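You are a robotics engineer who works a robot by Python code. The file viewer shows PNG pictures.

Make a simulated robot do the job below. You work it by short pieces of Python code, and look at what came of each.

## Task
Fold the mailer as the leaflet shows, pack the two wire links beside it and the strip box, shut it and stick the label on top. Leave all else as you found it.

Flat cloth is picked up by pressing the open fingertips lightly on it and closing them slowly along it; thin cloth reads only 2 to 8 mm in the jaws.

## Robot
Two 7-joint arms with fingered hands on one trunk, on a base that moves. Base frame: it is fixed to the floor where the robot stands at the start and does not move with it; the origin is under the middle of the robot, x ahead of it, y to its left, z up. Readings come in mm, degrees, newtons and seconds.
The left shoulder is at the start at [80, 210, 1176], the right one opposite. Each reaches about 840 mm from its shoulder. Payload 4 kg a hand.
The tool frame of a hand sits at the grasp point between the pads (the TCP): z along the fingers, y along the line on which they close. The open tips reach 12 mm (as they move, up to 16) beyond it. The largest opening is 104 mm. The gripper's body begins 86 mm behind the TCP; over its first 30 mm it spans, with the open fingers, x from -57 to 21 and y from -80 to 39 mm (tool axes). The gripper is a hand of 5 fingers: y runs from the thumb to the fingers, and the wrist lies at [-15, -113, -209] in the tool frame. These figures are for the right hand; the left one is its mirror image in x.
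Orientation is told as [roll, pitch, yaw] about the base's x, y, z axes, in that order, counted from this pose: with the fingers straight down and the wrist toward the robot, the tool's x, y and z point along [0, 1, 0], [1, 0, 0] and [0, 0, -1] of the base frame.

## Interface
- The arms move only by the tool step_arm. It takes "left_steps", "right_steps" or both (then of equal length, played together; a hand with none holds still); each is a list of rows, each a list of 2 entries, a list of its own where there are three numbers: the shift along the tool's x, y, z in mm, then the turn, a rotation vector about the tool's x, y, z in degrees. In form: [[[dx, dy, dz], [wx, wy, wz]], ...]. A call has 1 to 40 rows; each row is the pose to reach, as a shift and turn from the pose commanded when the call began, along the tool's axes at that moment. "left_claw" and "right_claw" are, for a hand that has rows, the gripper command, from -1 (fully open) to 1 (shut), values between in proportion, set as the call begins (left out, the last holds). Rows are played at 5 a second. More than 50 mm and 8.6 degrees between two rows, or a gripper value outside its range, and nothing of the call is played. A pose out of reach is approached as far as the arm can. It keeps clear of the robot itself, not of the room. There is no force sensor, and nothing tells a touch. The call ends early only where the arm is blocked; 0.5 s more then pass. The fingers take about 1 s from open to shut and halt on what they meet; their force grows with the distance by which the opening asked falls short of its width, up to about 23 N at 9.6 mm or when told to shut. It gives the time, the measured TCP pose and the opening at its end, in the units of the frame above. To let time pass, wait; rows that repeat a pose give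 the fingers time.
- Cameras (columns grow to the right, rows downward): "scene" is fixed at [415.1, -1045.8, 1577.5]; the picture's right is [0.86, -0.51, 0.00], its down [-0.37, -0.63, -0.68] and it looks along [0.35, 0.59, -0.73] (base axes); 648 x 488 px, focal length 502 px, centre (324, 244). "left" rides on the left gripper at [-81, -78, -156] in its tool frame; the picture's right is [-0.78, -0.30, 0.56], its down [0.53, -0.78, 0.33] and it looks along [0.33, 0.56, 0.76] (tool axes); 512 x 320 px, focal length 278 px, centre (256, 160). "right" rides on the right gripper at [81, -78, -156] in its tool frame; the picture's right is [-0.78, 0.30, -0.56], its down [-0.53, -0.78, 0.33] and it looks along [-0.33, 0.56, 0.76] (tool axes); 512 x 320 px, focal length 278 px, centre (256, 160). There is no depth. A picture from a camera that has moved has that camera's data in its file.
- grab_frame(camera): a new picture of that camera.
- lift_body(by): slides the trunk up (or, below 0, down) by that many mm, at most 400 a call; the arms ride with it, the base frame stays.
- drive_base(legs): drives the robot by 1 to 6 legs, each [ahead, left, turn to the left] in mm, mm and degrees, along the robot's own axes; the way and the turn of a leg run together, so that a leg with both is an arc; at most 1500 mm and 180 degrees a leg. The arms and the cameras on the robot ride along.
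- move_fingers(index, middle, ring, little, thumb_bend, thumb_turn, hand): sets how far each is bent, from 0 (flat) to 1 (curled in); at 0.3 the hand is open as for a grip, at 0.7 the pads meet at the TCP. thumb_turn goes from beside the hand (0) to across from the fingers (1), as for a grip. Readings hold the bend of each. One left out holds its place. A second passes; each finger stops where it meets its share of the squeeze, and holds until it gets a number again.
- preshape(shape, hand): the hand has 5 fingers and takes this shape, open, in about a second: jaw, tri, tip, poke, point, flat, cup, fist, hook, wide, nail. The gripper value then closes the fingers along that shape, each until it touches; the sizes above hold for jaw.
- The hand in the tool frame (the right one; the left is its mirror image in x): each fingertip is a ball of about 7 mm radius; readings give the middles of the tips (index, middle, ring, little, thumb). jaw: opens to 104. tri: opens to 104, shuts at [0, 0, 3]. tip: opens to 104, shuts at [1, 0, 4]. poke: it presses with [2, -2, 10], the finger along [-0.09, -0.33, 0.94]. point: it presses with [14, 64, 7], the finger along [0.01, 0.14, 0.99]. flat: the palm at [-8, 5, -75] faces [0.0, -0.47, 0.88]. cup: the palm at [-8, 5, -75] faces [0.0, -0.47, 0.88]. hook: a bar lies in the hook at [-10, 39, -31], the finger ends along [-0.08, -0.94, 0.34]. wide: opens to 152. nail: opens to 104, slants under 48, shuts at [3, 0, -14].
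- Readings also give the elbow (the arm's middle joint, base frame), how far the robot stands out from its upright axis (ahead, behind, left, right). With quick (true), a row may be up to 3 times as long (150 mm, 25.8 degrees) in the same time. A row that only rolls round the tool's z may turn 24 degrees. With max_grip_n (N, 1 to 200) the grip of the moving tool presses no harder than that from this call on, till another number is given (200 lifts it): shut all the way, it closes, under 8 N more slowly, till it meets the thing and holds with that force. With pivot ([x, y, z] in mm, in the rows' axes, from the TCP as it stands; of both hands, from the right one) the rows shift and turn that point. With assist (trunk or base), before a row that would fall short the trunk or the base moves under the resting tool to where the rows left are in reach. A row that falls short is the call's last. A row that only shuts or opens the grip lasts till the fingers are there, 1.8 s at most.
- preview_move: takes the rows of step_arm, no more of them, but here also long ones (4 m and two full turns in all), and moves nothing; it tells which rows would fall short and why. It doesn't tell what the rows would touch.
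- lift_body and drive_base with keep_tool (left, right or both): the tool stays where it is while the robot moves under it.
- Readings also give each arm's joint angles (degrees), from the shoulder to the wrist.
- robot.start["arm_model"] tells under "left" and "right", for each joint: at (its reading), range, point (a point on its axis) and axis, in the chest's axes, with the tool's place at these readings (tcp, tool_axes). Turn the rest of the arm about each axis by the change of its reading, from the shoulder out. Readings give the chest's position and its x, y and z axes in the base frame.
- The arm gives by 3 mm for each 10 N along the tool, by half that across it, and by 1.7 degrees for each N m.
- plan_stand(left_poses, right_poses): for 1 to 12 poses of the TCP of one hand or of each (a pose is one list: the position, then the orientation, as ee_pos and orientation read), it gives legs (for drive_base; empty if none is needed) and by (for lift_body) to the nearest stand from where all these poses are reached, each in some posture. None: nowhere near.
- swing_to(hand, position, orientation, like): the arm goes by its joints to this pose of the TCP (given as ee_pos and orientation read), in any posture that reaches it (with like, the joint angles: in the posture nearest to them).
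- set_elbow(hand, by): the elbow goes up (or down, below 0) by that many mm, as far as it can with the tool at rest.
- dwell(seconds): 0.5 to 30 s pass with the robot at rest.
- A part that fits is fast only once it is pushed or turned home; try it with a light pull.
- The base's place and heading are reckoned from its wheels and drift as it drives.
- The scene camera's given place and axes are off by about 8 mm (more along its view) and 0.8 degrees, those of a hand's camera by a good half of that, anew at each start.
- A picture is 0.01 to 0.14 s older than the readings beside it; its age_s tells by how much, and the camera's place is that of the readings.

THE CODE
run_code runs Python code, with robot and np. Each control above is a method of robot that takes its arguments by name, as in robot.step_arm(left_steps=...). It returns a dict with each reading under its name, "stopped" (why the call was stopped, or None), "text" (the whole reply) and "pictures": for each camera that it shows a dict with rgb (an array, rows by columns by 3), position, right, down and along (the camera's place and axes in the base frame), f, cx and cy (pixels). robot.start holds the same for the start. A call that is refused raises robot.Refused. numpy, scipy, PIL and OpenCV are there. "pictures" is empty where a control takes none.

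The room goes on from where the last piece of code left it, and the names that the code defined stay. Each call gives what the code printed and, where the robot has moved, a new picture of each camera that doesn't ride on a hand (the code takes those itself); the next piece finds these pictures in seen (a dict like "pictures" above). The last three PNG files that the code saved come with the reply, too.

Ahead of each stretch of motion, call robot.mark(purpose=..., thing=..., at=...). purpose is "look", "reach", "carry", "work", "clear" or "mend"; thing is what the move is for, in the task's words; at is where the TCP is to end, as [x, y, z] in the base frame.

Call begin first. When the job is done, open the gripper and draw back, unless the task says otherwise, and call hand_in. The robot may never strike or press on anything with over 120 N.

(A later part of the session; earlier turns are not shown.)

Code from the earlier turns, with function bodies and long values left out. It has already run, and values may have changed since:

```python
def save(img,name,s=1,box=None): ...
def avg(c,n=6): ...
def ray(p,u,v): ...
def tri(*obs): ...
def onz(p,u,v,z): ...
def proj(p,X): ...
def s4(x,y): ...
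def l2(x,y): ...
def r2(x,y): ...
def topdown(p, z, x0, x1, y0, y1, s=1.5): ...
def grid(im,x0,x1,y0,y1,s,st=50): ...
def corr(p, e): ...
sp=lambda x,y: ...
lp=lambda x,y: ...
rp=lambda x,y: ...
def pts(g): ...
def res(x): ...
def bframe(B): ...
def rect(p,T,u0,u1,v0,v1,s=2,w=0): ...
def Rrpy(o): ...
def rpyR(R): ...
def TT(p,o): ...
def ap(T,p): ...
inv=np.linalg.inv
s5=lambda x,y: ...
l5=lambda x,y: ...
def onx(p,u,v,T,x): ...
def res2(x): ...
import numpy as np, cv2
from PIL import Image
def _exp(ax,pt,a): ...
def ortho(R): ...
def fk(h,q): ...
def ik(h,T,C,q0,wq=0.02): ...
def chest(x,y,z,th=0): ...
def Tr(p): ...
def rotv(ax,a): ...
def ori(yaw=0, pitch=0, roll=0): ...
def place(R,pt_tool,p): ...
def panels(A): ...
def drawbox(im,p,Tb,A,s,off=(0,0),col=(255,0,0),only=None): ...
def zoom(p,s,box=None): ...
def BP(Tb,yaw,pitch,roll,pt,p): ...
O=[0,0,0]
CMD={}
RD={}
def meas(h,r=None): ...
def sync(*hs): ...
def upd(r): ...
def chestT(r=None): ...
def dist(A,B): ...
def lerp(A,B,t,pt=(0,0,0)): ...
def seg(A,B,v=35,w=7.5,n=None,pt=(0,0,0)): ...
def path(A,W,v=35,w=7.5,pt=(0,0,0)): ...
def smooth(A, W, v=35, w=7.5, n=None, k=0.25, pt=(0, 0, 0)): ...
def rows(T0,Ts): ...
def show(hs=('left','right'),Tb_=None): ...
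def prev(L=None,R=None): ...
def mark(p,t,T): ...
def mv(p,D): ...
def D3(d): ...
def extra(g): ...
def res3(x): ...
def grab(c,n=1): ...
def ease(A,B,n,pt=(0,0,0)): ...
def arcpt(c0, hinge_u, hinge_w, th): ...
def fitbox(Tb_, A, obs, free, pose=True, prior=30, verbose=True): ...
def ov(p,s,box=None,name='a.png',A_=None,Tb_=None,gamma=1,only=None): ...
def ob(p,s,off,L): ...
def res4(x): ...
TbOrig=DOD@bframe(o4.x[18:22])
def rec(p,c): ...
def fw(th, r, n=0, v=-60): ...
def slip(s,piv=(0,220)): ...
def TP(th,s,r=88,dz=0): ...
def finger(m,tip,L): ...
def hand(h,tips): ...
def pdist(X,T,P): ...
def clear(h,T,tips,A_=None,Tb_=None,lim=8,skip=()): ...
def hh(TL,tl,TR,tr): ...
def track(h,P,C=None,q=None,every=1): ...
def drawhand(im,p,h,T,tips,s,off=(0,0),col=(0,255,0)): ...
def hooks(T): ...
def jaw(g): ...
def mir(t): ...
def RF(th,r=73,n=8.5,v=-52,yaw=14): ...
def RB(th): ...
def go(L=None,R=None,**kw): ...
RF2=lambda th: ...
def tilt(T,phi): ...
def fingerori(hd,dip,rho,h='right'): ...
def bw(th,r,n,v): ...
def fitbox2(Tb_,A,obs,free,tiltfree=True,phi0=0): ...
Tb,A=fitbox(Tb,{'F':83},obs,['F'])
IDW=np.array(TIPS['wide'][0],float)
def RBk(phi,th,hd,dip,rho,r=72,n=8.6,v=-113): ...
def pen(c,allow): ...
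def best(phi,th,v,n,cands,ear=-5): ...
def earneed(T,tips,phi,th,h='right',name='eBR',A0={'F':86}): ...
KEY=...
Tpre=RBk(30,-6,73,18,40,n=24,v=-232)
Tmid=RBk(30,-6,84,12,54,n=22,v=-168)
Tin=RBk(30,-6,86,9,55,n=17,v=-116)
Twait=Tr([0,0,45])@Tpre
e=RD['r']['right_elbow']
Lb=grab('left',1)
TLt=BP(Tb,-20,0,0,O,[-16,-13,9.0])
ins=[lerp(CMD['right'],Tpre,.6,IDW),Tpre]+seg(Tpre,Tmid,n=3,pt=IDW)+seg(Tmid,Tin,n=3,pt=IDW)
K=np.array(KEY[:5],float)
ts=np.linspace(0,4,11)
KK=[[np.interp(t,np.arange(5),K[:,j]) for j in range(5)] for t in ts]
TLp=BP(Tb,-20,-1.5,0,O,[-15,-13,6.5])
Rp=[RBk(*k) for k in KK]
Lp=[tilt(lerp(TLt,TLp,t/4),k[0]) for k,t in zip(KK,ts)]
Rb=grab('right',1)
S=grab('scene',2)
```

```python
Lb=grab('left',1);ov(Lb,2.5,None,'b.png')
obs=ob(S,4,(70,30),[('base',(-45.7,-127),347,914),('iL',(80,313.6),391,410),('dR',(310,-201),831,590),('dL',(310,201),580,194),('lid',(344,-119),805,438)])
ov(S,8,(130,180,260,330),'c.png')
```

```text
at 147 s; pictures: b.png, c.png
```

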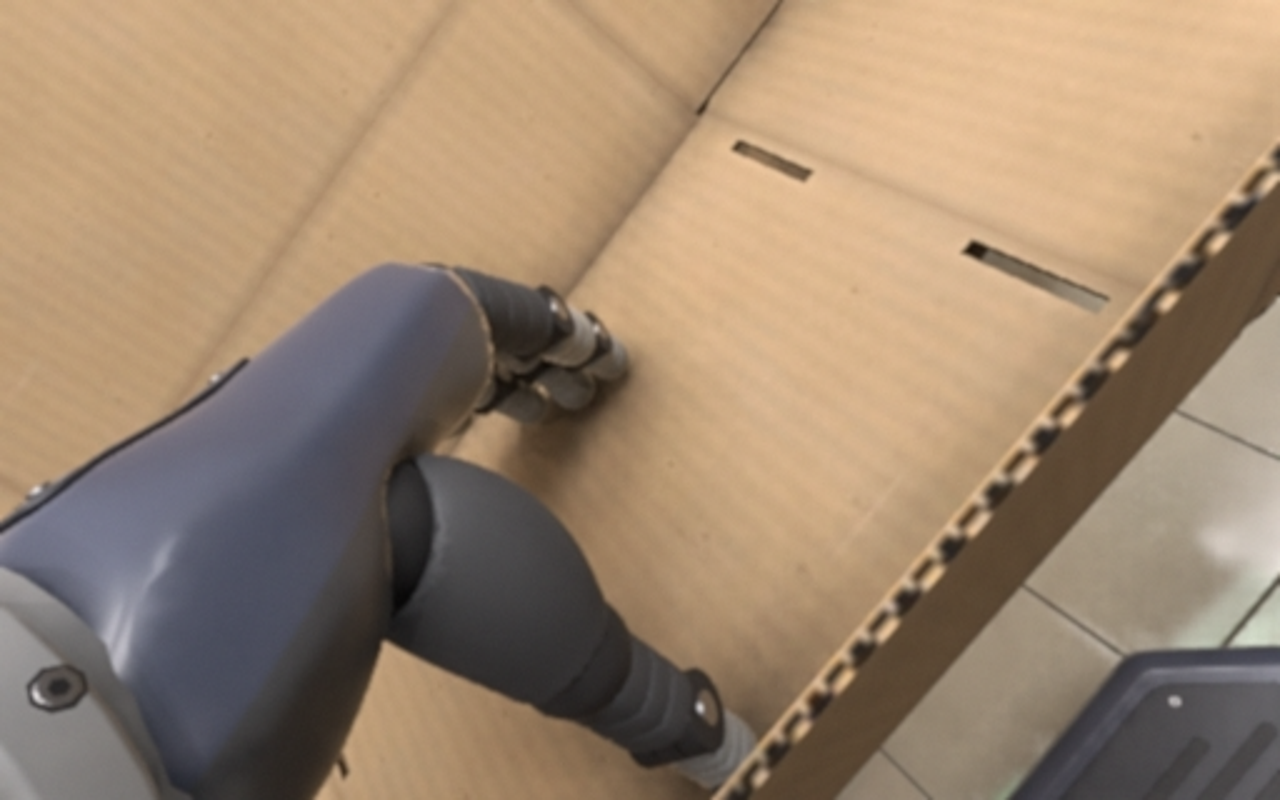

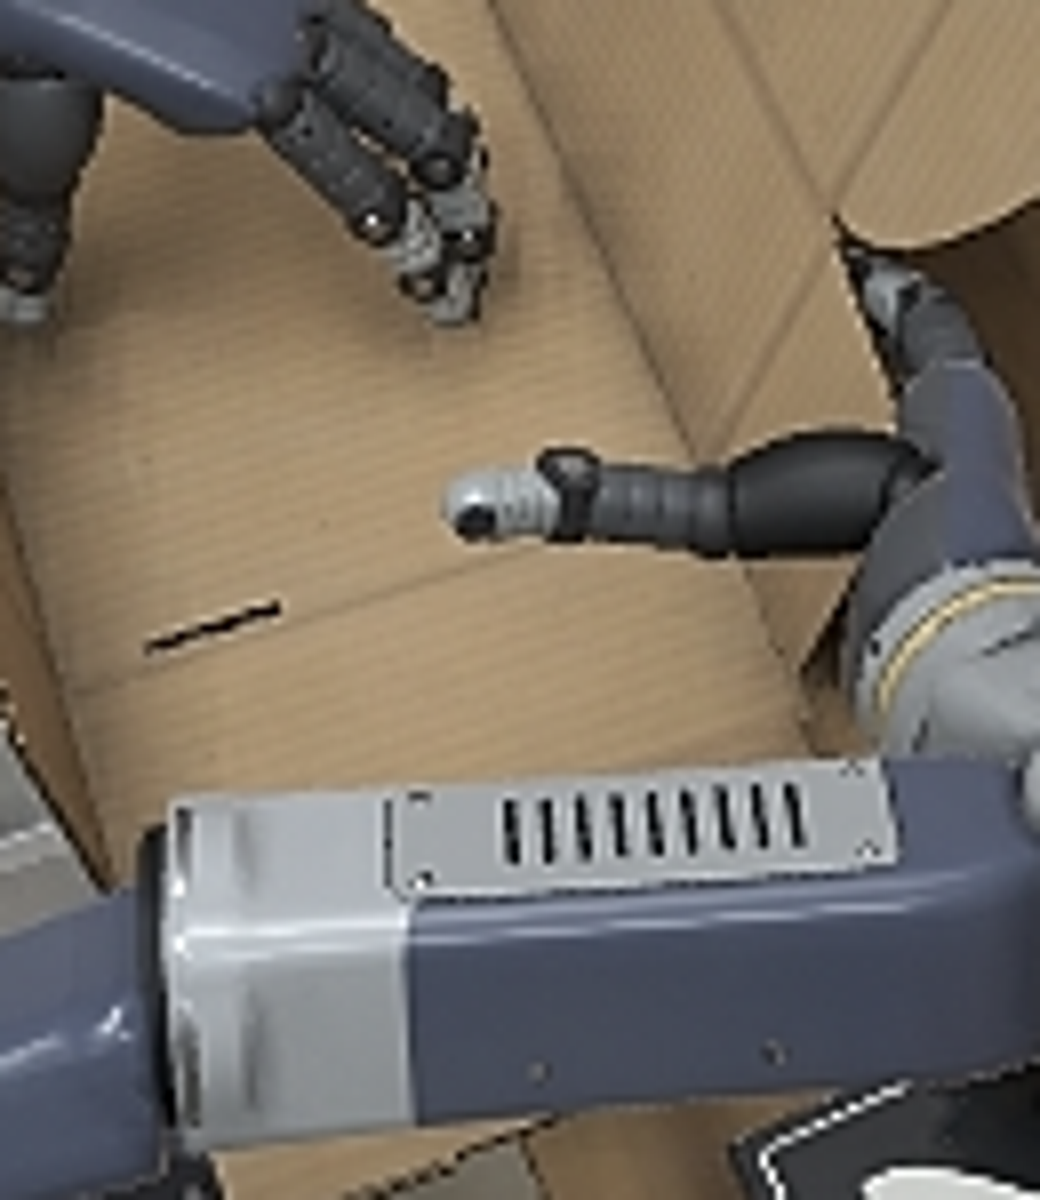

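```python
obs+=ob(Lb,2.5,(0,0),[('base',(45.7,-127),772,161),('base',(-45.7,-127),1036,277)])+[(Rb,'lid',(177,-122),528/2,207/2,1.3)]
T1,ph,A=fitbox2(Tb,{'F':86,'B':60,'lid':-3},obs,['B','lid']);print(inv(TbOrig)@T1)
Tb=T1
K=np.array(KEY[4:],float)
def kk(th): return [np.interp(th,K[:,1],K[:,j]) if j!=1 else th for j in range(5)]
go(None,[RBk(*kk(th),r=74) for th in(68,77,86,95,103)]);show()
Rb=grab('right',1);ov(Rb,2,None,'b.png',{'F':86,'B':103})
Lb=grab('left',1);ov(Lb,2,None,'a.png',{'F':86,'B':103})
S=grab('scene',2);ov(S,4,(70,10,400,330),'c.png',{'F':86,'B':103})
```

```text
shift [-3.9   4.6   2.05] tilt -0.1 {'B': 57.4, 'lid': -2.1} res [-0.1  0.3 -0.3  0.4 -0.2  0.6  0.6  0.5 -0.7  0.3  1.2  0.3 -0.3 -0.2 -0.9 -1. ]
[[   1.      0.04    0.   -195.47]
 [  -0.04    1.      0.      4.28]
 [   0.      0.      1.      0.  ]
 [   0.      0.      0.      1.  ]]
left tcp(box) [-11.3 -18.1  12. ] err [ 0.4 -1.   5.5] [-0.6 -1.7  0.2] gap 100.9 jaw bend [0.32, 0.29, 0.3, 0.31, 0.29, 0.97]
   tips tool [[-6.3, 57.8, 1.9], [10.7, 60.7, 2.5], [26.8, 60.2, -0.1], [43.3, 56.3, -20.0], [-0.2, -59.7, 0.9]]
   tips box [[40.0, -45.5, 10.4], [49.0, -30.8, 9.8], [54.5, -15.7, 12.5], [57.0, 1.1, 32.4], [-66.8, 3.9, 10.8]]
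   q [-24.4, -4.0, -26.2, 114.0, -17.4, -76.3, 24.3] elbow [253.0, 114.8, 880.0]
right tcp(box) [  23.1 -175.    71. ] err [-0.  -1.3  1.2] [ 0.1 -0.  -0.5] gap 151.4 wide bend [0.15, 0.16, 0.13, 0.0, 0.0, 1.0]
   tips tool [[5.7, 82.7, -13.5], [-10.4, 83.0, -12.6], [-27.0, 82.4, -17.4], [-46.3, 76.0, -34.9], [0.0, -83.4, -15.5]]
   tips box [[81.0, -114.6, 78.5], [86.8, -119.7, 64.3], [96.1, -128.6, 52.8], [111.7, -149.4, 46.1], [-17.5, -248.4, 83.7]]
   q [69.1, 35.9, -66.3, 75.8, 95.0, -104.4, -23.7] elbow [295.0, -493.3, 929.4]
clock 149.7 chest [194.0, -114.5, 1176.6]
at 150 s; pictures: scene, b.png, a.png, c.png
```

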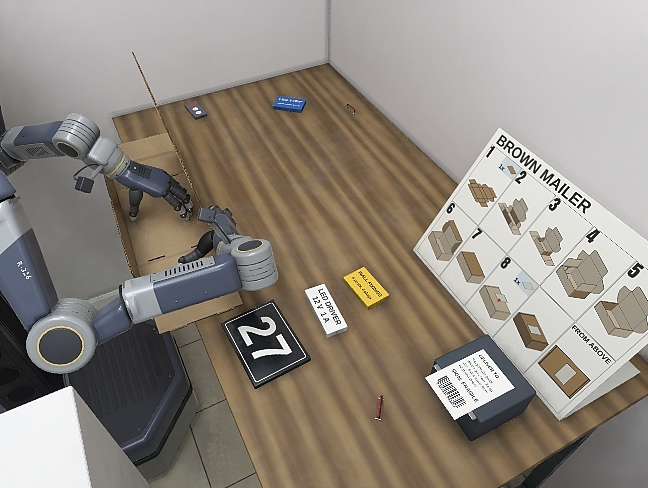

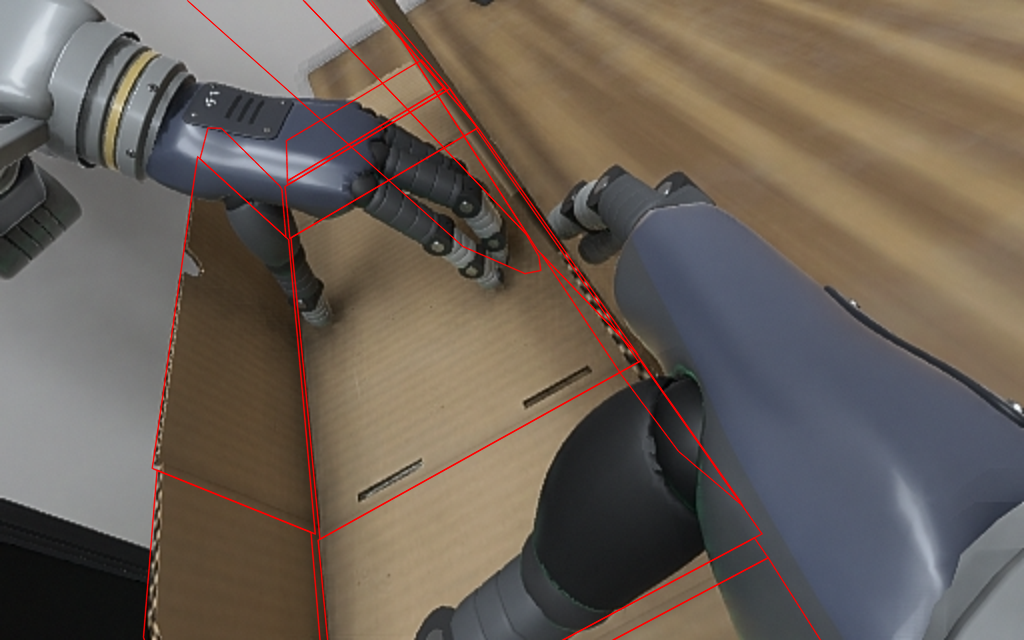

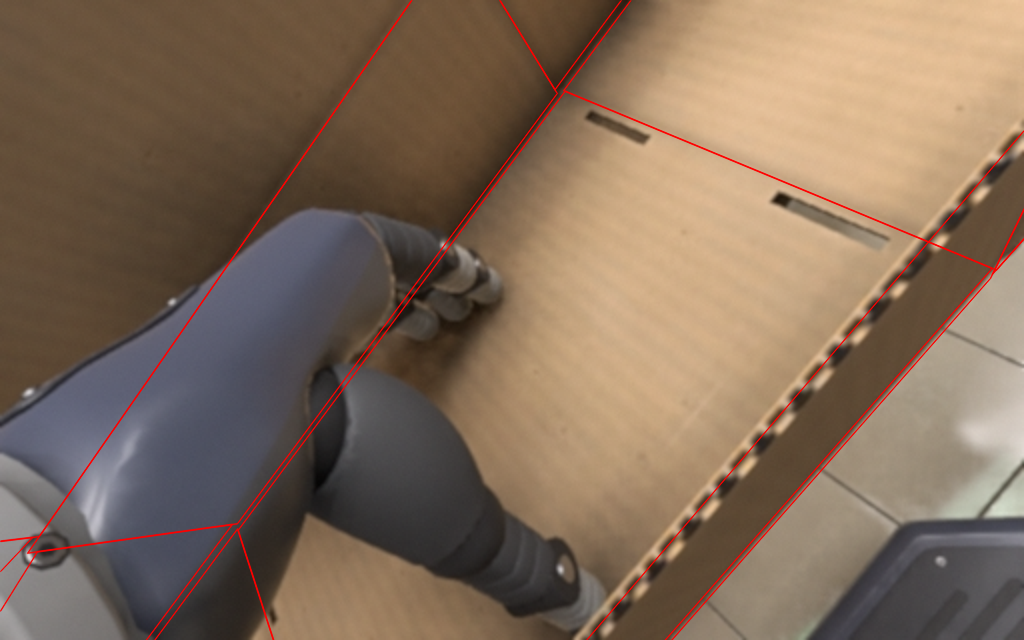

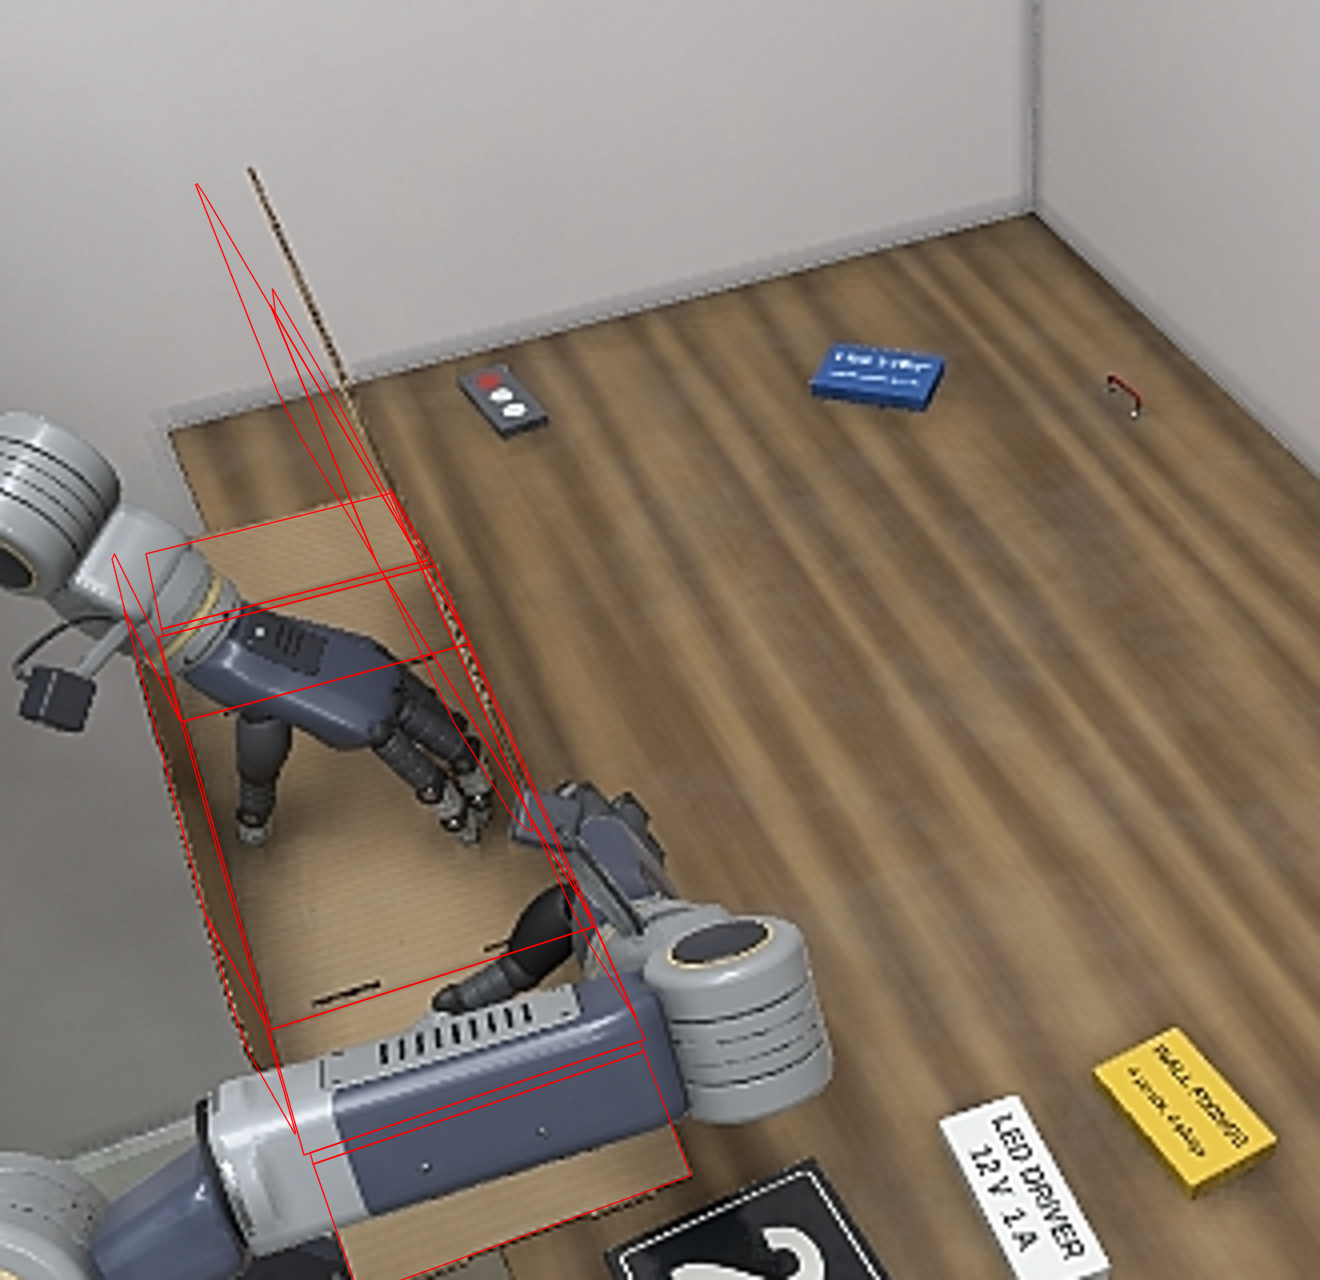

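```python
print(clear('left',meas('left'),'jaw',{'F':86,'B':116,'lid':-2},lim=15))
go(None,[RBk(*kk(th),r=74) for th in(109,114,116.5)]);show(['right'])
Sa=grab('scene',1);Ra=grab('right',1)
mark('clear','mailer back wall',RBk(*kk(85),r=74,n=22))
go(None,[RBk(*kk(th),r=74,n=n) for th,n in((109,8.6),(100,8.6),(92,11),(87,22))]);show(['right'])
Rb=grab('right',1);ov(Rb,2.5,None,'b.png',{'F':86,'B':88,'lid':-3})
S=grab('scene',2);ov(S,4,(70,10,400,330),'c.png',{'F':86,'B':88,'lid':-3})
ov(Ra,2,None,'a.png',{'F':86,'B':115,'lid':-3})
```

```text
{'base': ('middletip', -1.7), 'F': ('thumbtip', 12.0), 'B': ('littletip', 6.3), 'lid': ('knuckle', 4.6), 'table': ('middletip', 1.1)}
right tcp(box) [  13.1 -178.    59.6] err [ 2.2 -1.3  1. ] [ 0.5  0.  -0.3] gap 151.4 wide bend [0.14, 0.16, 0.13, 0.0, 0.0, 1.0]
   tips tool [[5.7, 82.7, -13.5], [-10.4, 83.0, -12.6], [-27.0, 82.4, -17.4], [-46.3, 76.0, -34.9], [0.0, -83.4, -15.5]]
   tips box [[65.8, -114.5, 75.1], [74.1, -119.4, 62.1], [85.6, -127.9, 52.4], [103.1, -147.8, 48.5], [-25.1, -253.4, 67.0]]
   q [73.4, 33.1, -67.7, 80.6, 90.9, -104.6, -31.8] elbow [278.3, -485.9, 918.8]
clock 150.7 chest [194.0, -114.6, 1176.6]
right tcp(box) [  51.5 -167.7   81.2] err [ 0.5 -0.3 -0. ] [ 0.3  0.1 -0.1] gap 151.4 wide bend [0.14, 0.16, 0.13, 0.0, 0.0, 1.0]
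   tips tool [[5.7, 82.7, -13.5], [-10.4, 83.0, -12.6], [-27.0, 82.4, -17.4], [-45.8, 76.3, -36.1], [0.0, -83.4, -15.5]]
   tips box [[115.1, -113.2, 75.4], [116.6, -118.0, 60.1], [121.8, -127.0, 46.2], [133.9, -148.9, 35.7], [8.3, -237.9, 101.5]]
   q [60.7, 39.6, -62.9, 64.7, 101.6, -104.2, -12.5] elbow [324.9, -499.1, 940.8]
clock 152.1 chest [194.3, -113.6, 1175.4]
at 152 s; pictures: scene, b.png, c.png, a.png
```

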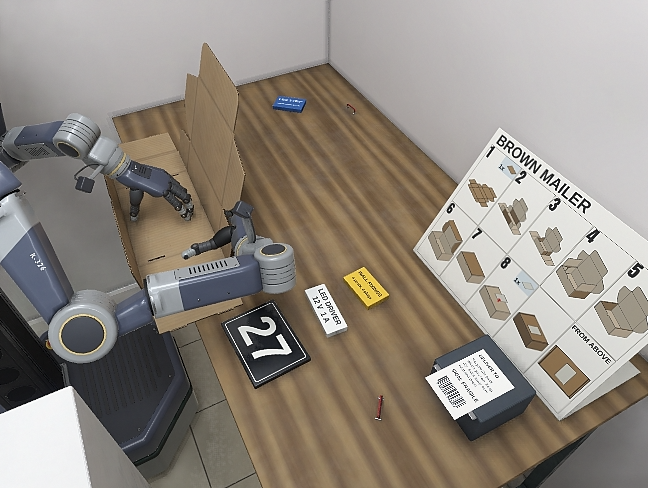

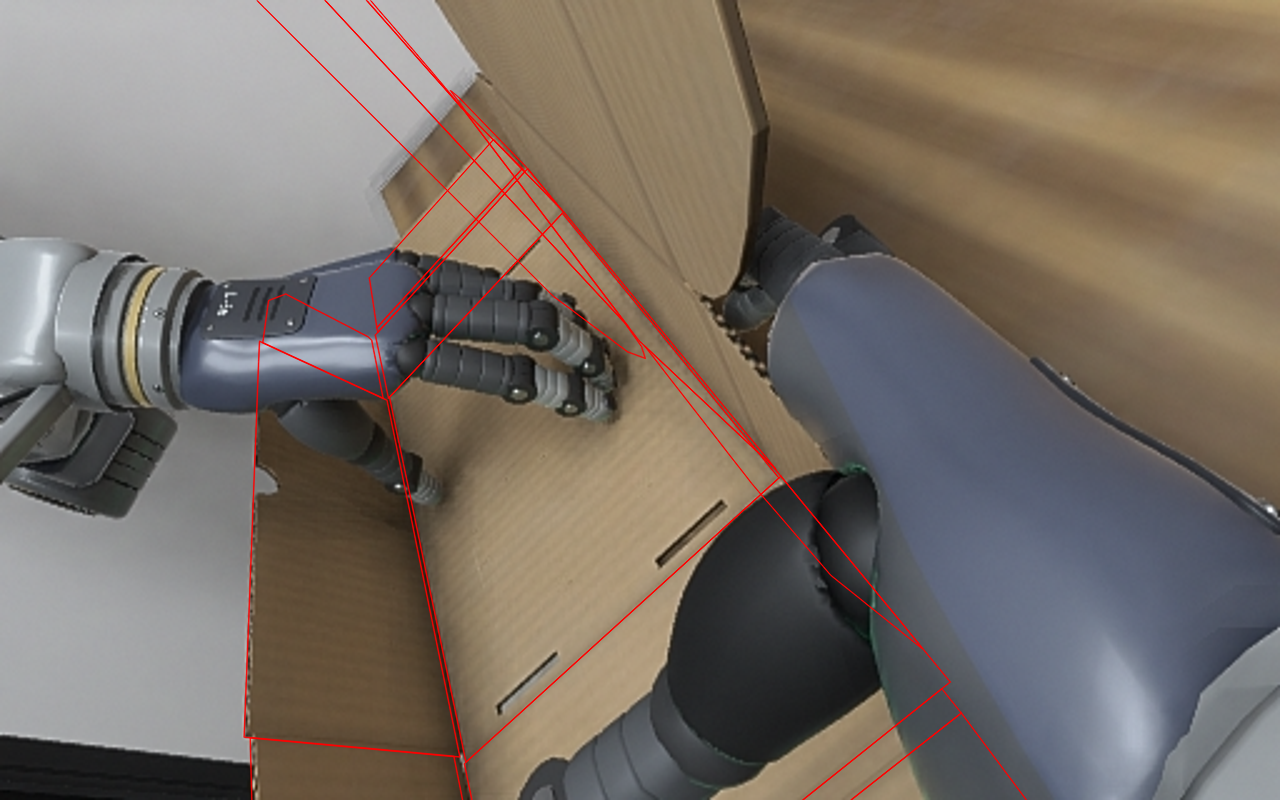

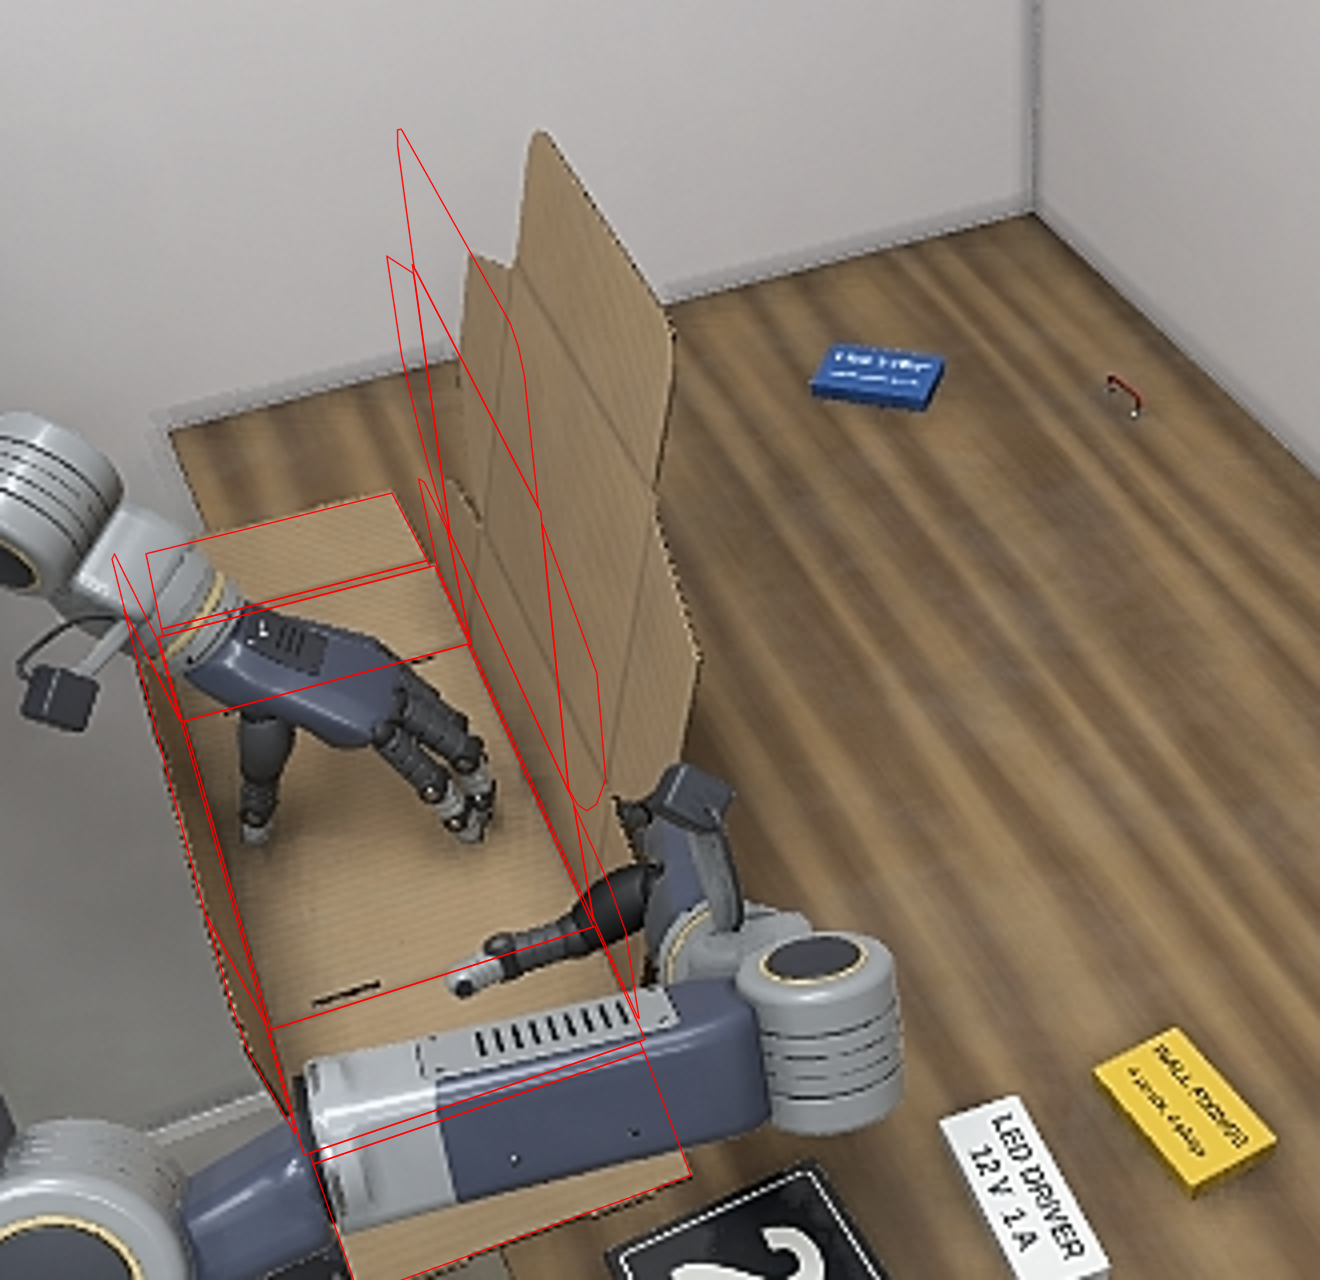

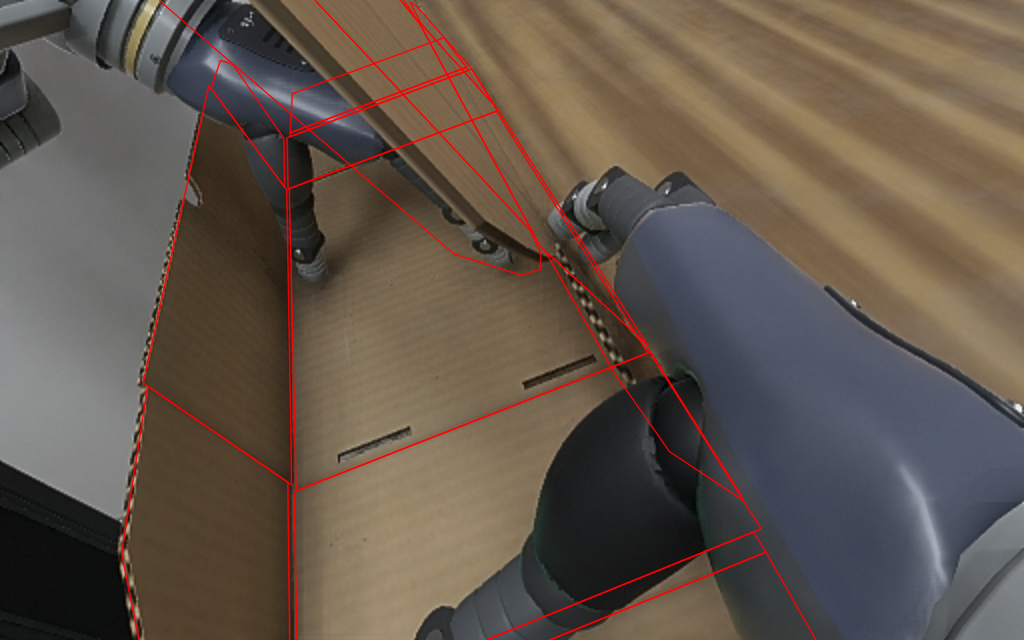

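```python
print(IDW)
show()
S=grab('scene',4);Rp=grab('right',3);Lp=grab('left',3)
ov(S,2.5,name='a.png')
ov(Rp,2.5,name='b.png')
ov(Lp,2.5,name='c.png')
```

```text
[  6.  82. -13.]
left tcp(box) [ -9.  -17.4  13.4] err [ 2.7 -0.2  6.9] [-0.7 -1.9  0.2] gap 100.9 jaw bend [0.32, 0.3, 0.3, 0.31, 0.29, 0.97]
   tips tool [[-6.3, 57.8, 1.9], [11.0, 59.9, 4.8], [26.8, 60.2, -0.1], [43.3, 56.3, -20.0], [-0.2, -59.7, 0.9]]
   tips box [[42.3, -44.8, 12.0], [50.8, -29.5, 9.1], [56.9, -15.0, 14.1], [59.2, 1.8, 34.0], [-64.4, 4.7, 12.0]]
   q [-24.3, -3.8, -26.2, 114.0, -17.4, -76.4, 24.3] elbow [256.7, 114.8, 879.9]
right tcp(box) [  51.5 -167.7   81.2] err [ 0.5 -0.3 -0. ] [ 0.3  0.1 -0.1] gap 151.4 wide bend [0.14, 0.16, 0.13, 0.0, 0.0, 1.0]
   tips tool [[5.7, 82.7, -13.5], [-10.4, 83.0, -12.6], [-27.0, 82.4, -17.4], [-45.8, 76.3, -36.1], [0.0, -83.4, -15.5]]
   tips box [[115.1, -113.2, 75.4], [116.6, -118.0, 60.1], [121.8, -127.0, 46.2], [133.9, -148.9, 35.7], [8.3, -237.9, 101.5]]
   q [60.7, 39.6, -62.9, 64.7, 101.6, -104.2, -12.5] elbow [324.9, -499.1, 940.8]
clock 152.1 chest [194.3, -113.6, 1175.4]
at 152 s; pictures: a.png, b.png, c.png
```

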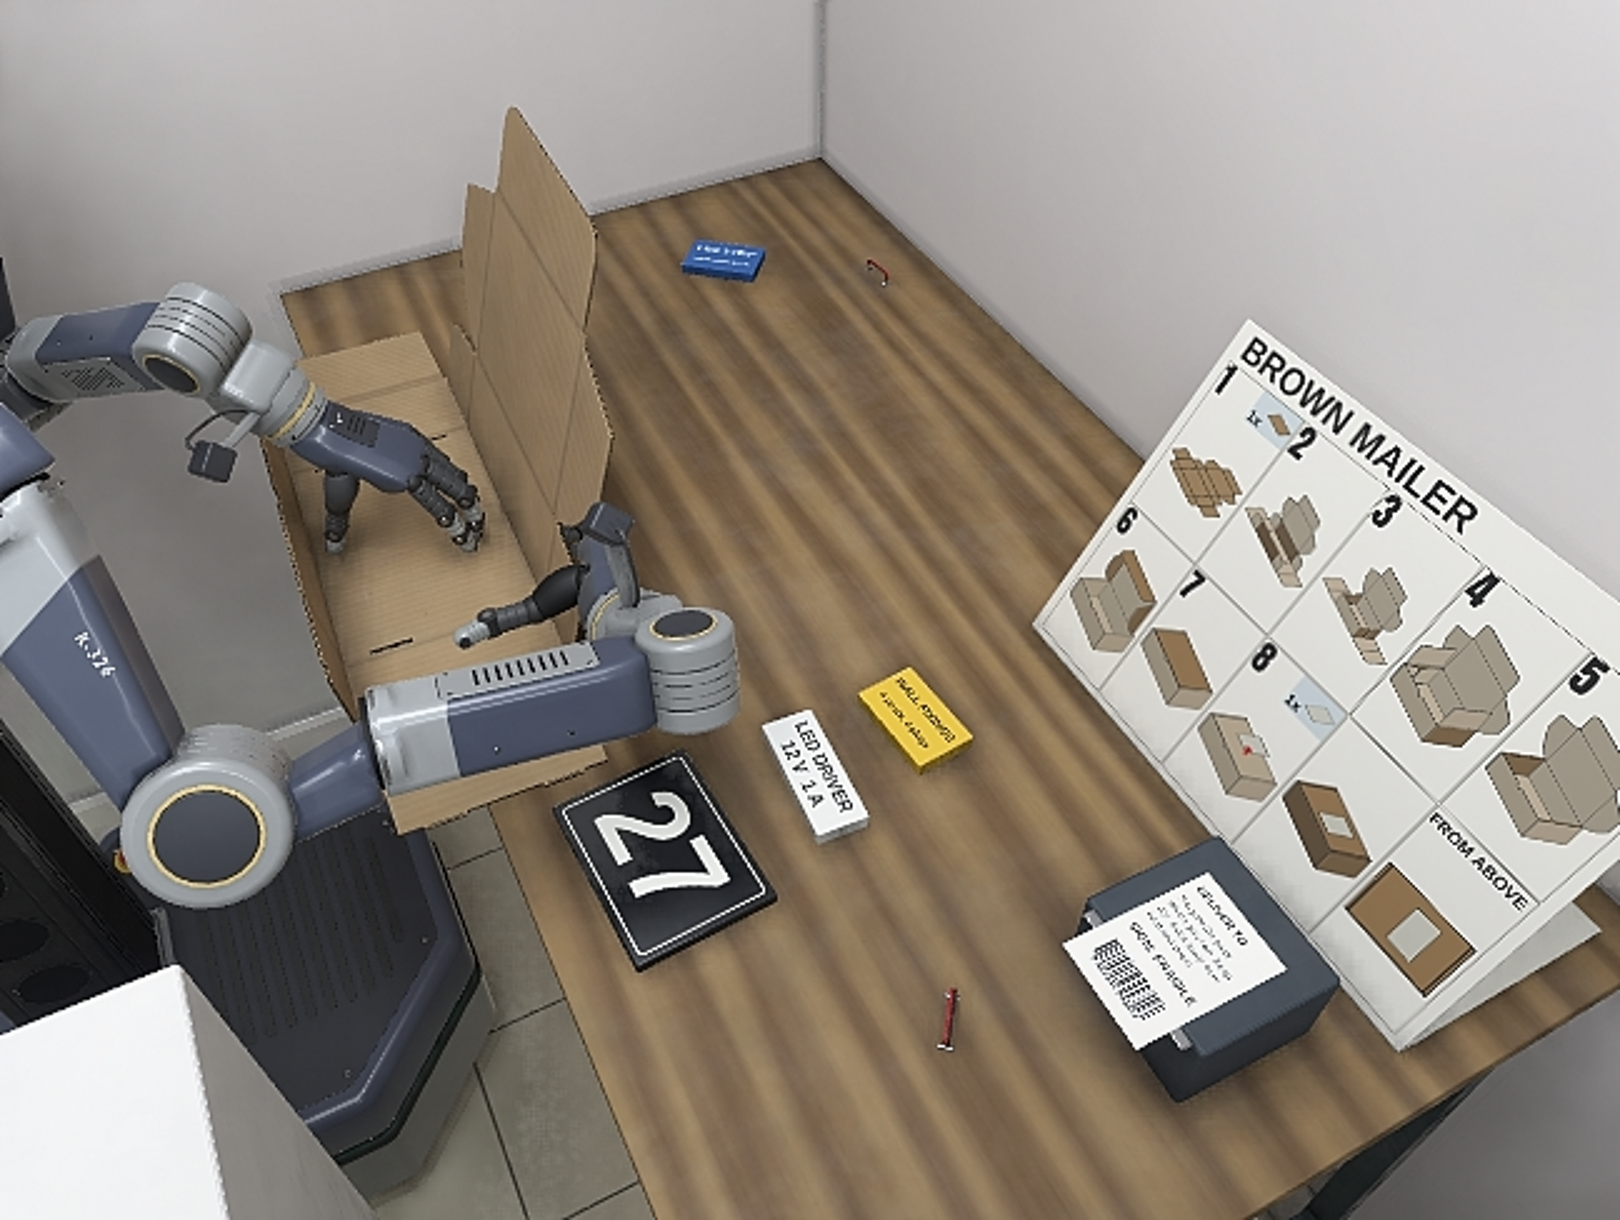

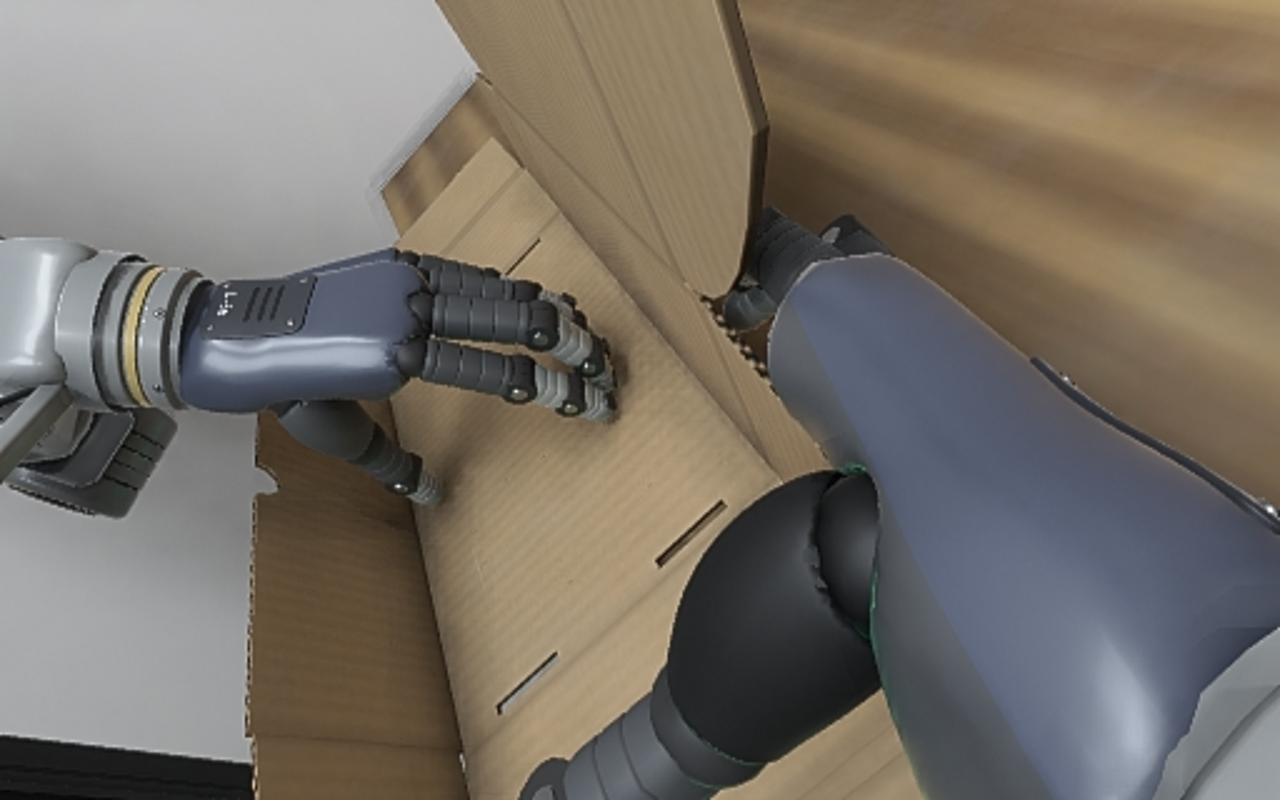

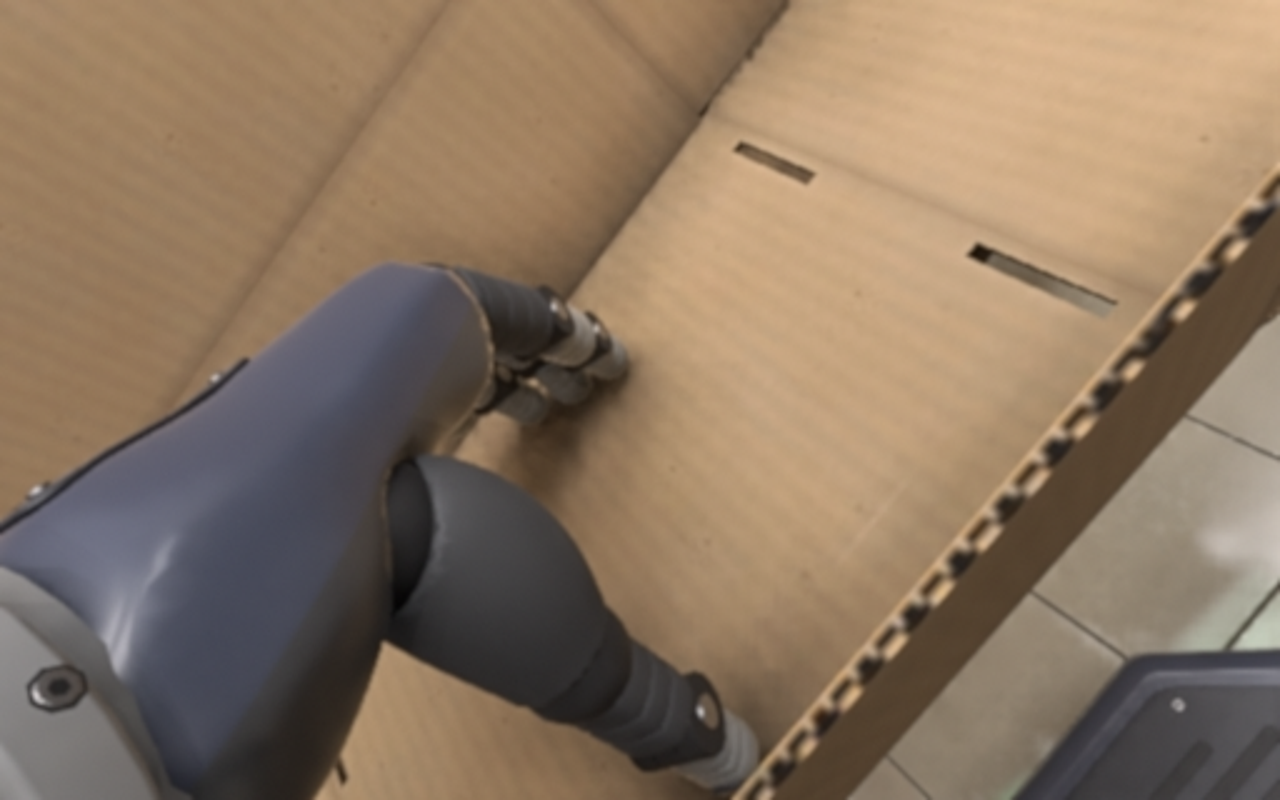

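```python
A={'F':86,'B':77,'lid':-3}
ov(S,4,(80,20,280,350),'a.png',A,Tb)
ov(Rp,2.5,None,'b.png',A,Tb)
ov(Lp,2.5,None,'c.png',A,Tb)
print(K); print(inv(TbOrig)@Tb)
```

```text
[[  0.  61.  89.  16.  18.]
 [  0.  76.  90.  19.   4.]
 [  0.  90.  90.  21. -10.]
 [  0. 103.  90.  23. -23.]
 [  0. 113.  89.  24. -33.]]
[[   1.      0.04    0.   -195.47]
 [  -0.04    1.      0.      4.28]
 [   0.      0.      1.      0.  ]
 [   0.      0.      0.      1.  ]]
at 152 s; pictures: a.png, b.png, c.png
```

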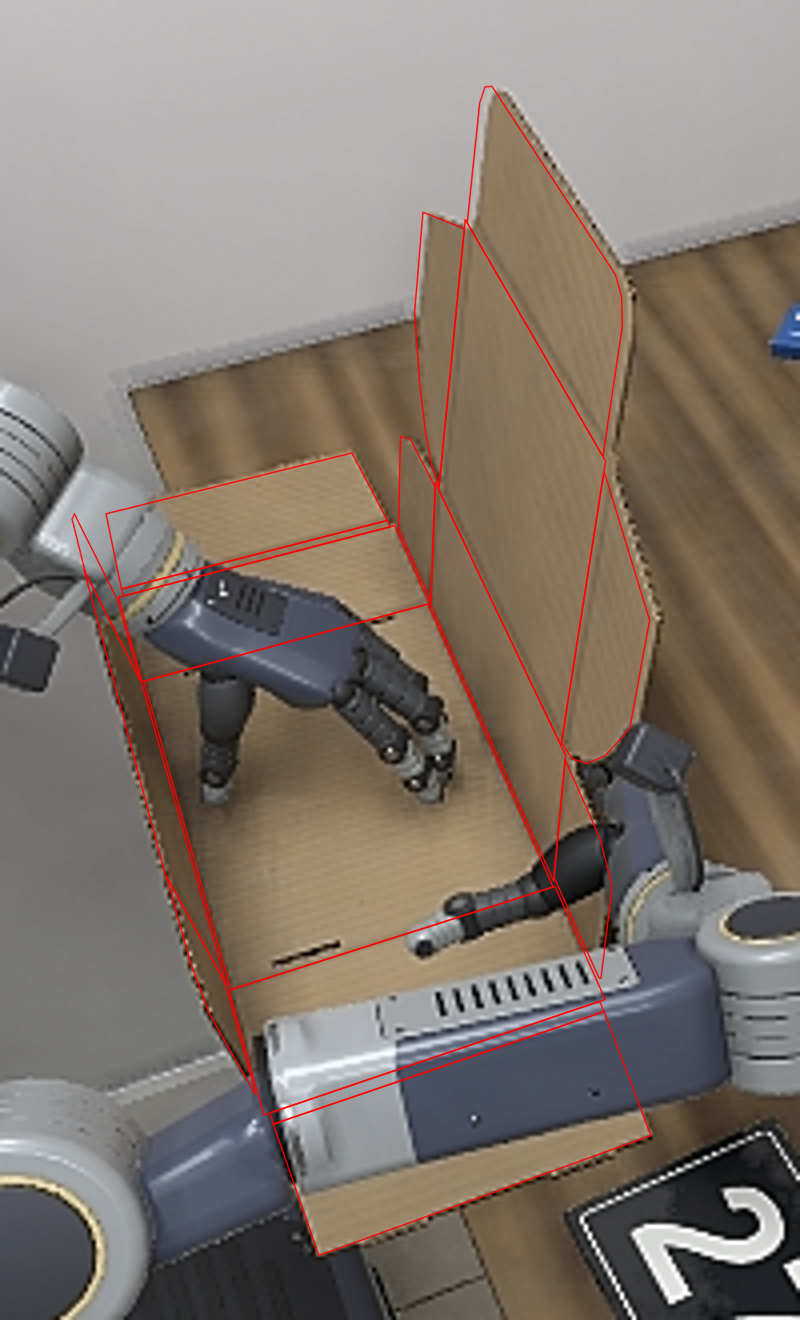

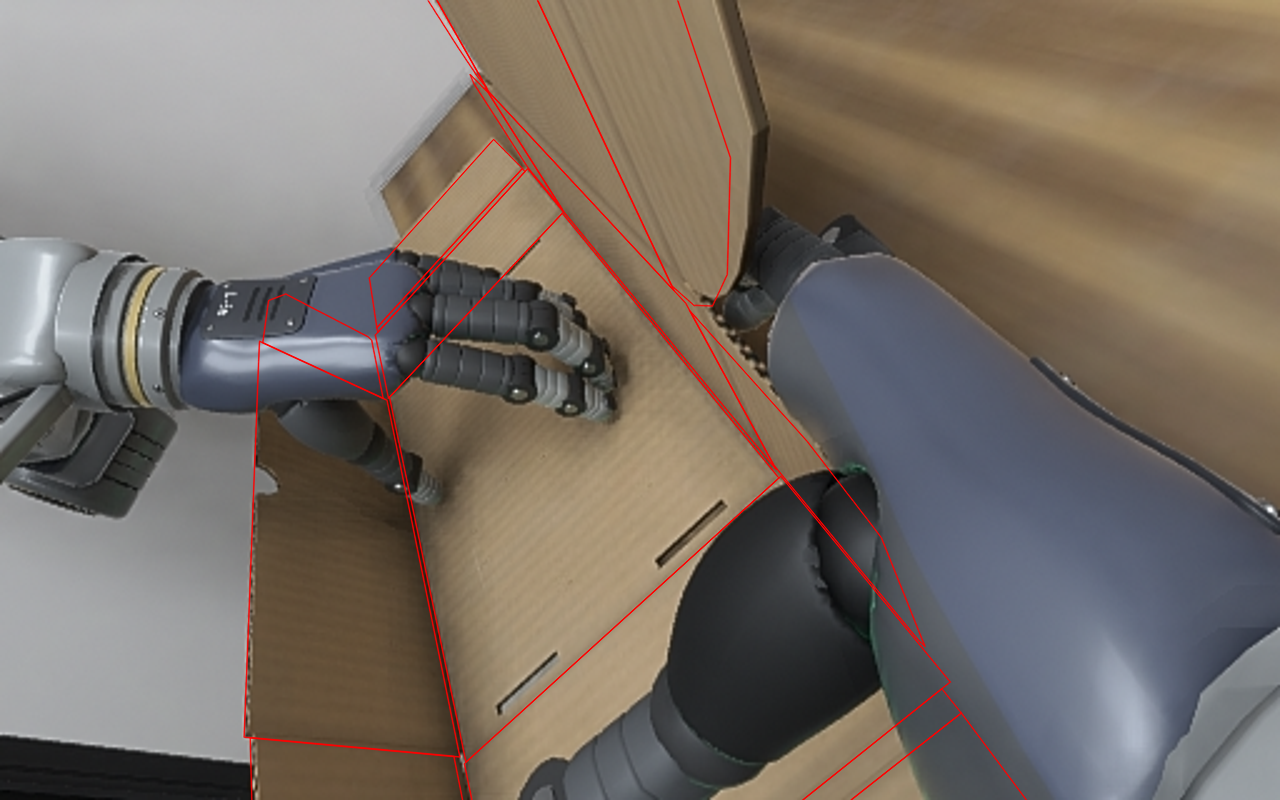

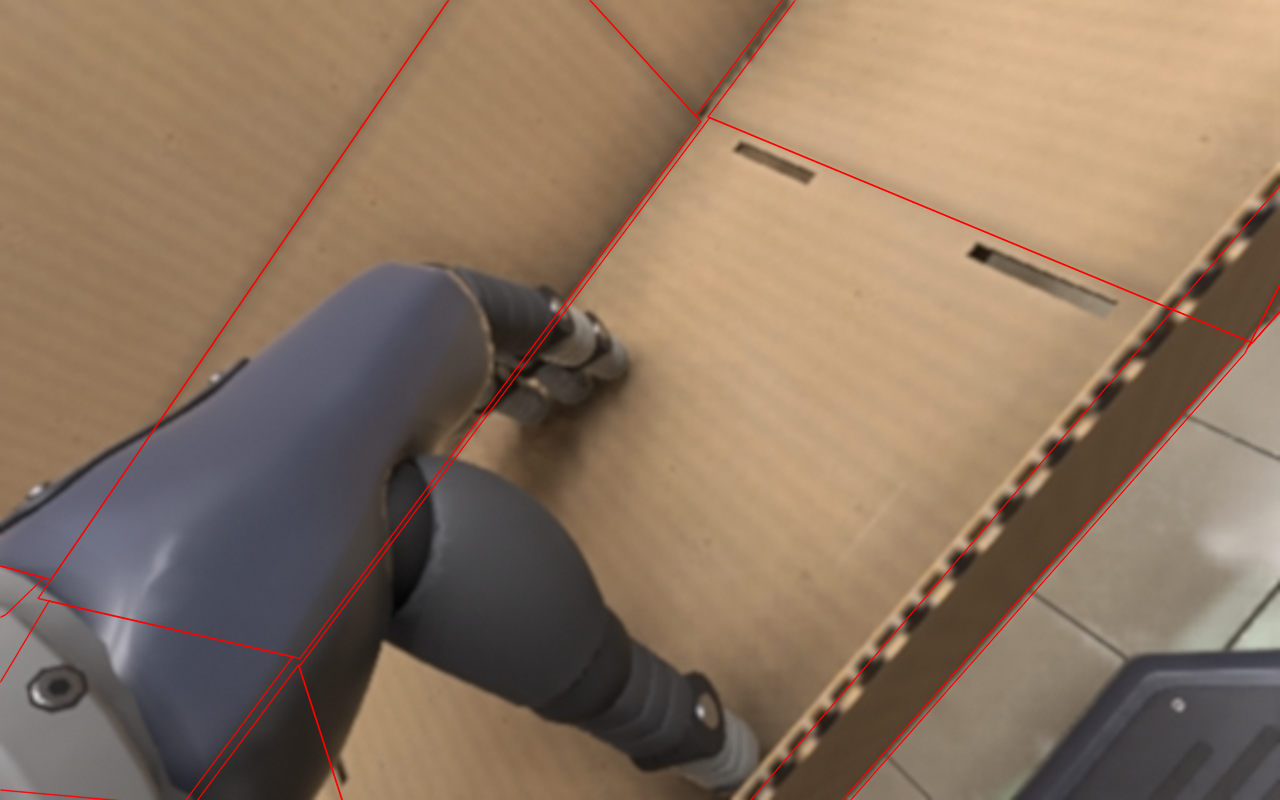

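```python
A={'F':86,'B':76.5,'lid':-4}
r=RD['r']
im=zoom(Rp,3.5,(0,60,300,260));drawhand(im,Rp,'left',meas('left'),r['left_fingertips'],3.5,(0,60));Image.fromarray(im).save('a.png')
ov(Ra,2.5,None,'b.png',{'F':86,'B':113,'lid':0},Tb)
ov(Sa,4,(40,20,280,350),'c.png',{'F':86,'B':113,'lid':0},Tb)
print(clear('right',meas('right'),r['right_fingertips'],A,Tb,lim=25))
for B in (113,118,123,128):
    print(B,clear('left',meas('left'),r['left_fingertips'],{'F':86,'B':B},Tb,lim=25))
```

```text
{'B': ('index', 0.1), 'lid': ('index', 2.9), 'eBR': ('index', -0.3), 'dR': ('index', 0.7)}
113 {'base': ('middletip', -0.9), 'F': ('thumb', 13.5), 'B': ('little', 4.3), 'lid': ('knuckle', 7.3), 'table': ('middletip', 1.9)}
118 {'base': ('middletip', -0.9), 'F': ('thumb', 13.5), 'B': ('little', -1.0), 'lid': ('knuckle', -2.9), 'table': ('middletip', 1.9)}
123 {'base': ('middletip', -0.9), 'F': ('thumb', 13.5), 'B': ('little', -7.9), 'lid': ('knuckle', -13.1), 'tuck': ('wrist', 3.1), 'table': ('middletip', 1.9)}
128 {'base': ('middletip', -0.9), 'F': ('thumb', 13.5), 'B': ('little', -9.1), 'lid': ('palm', -18.9), 'tuck': ('wrist', -22.1), 'table': ('middletip', 1.9)}
at 152 s; pictures: a.png, b.png, c.png
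```

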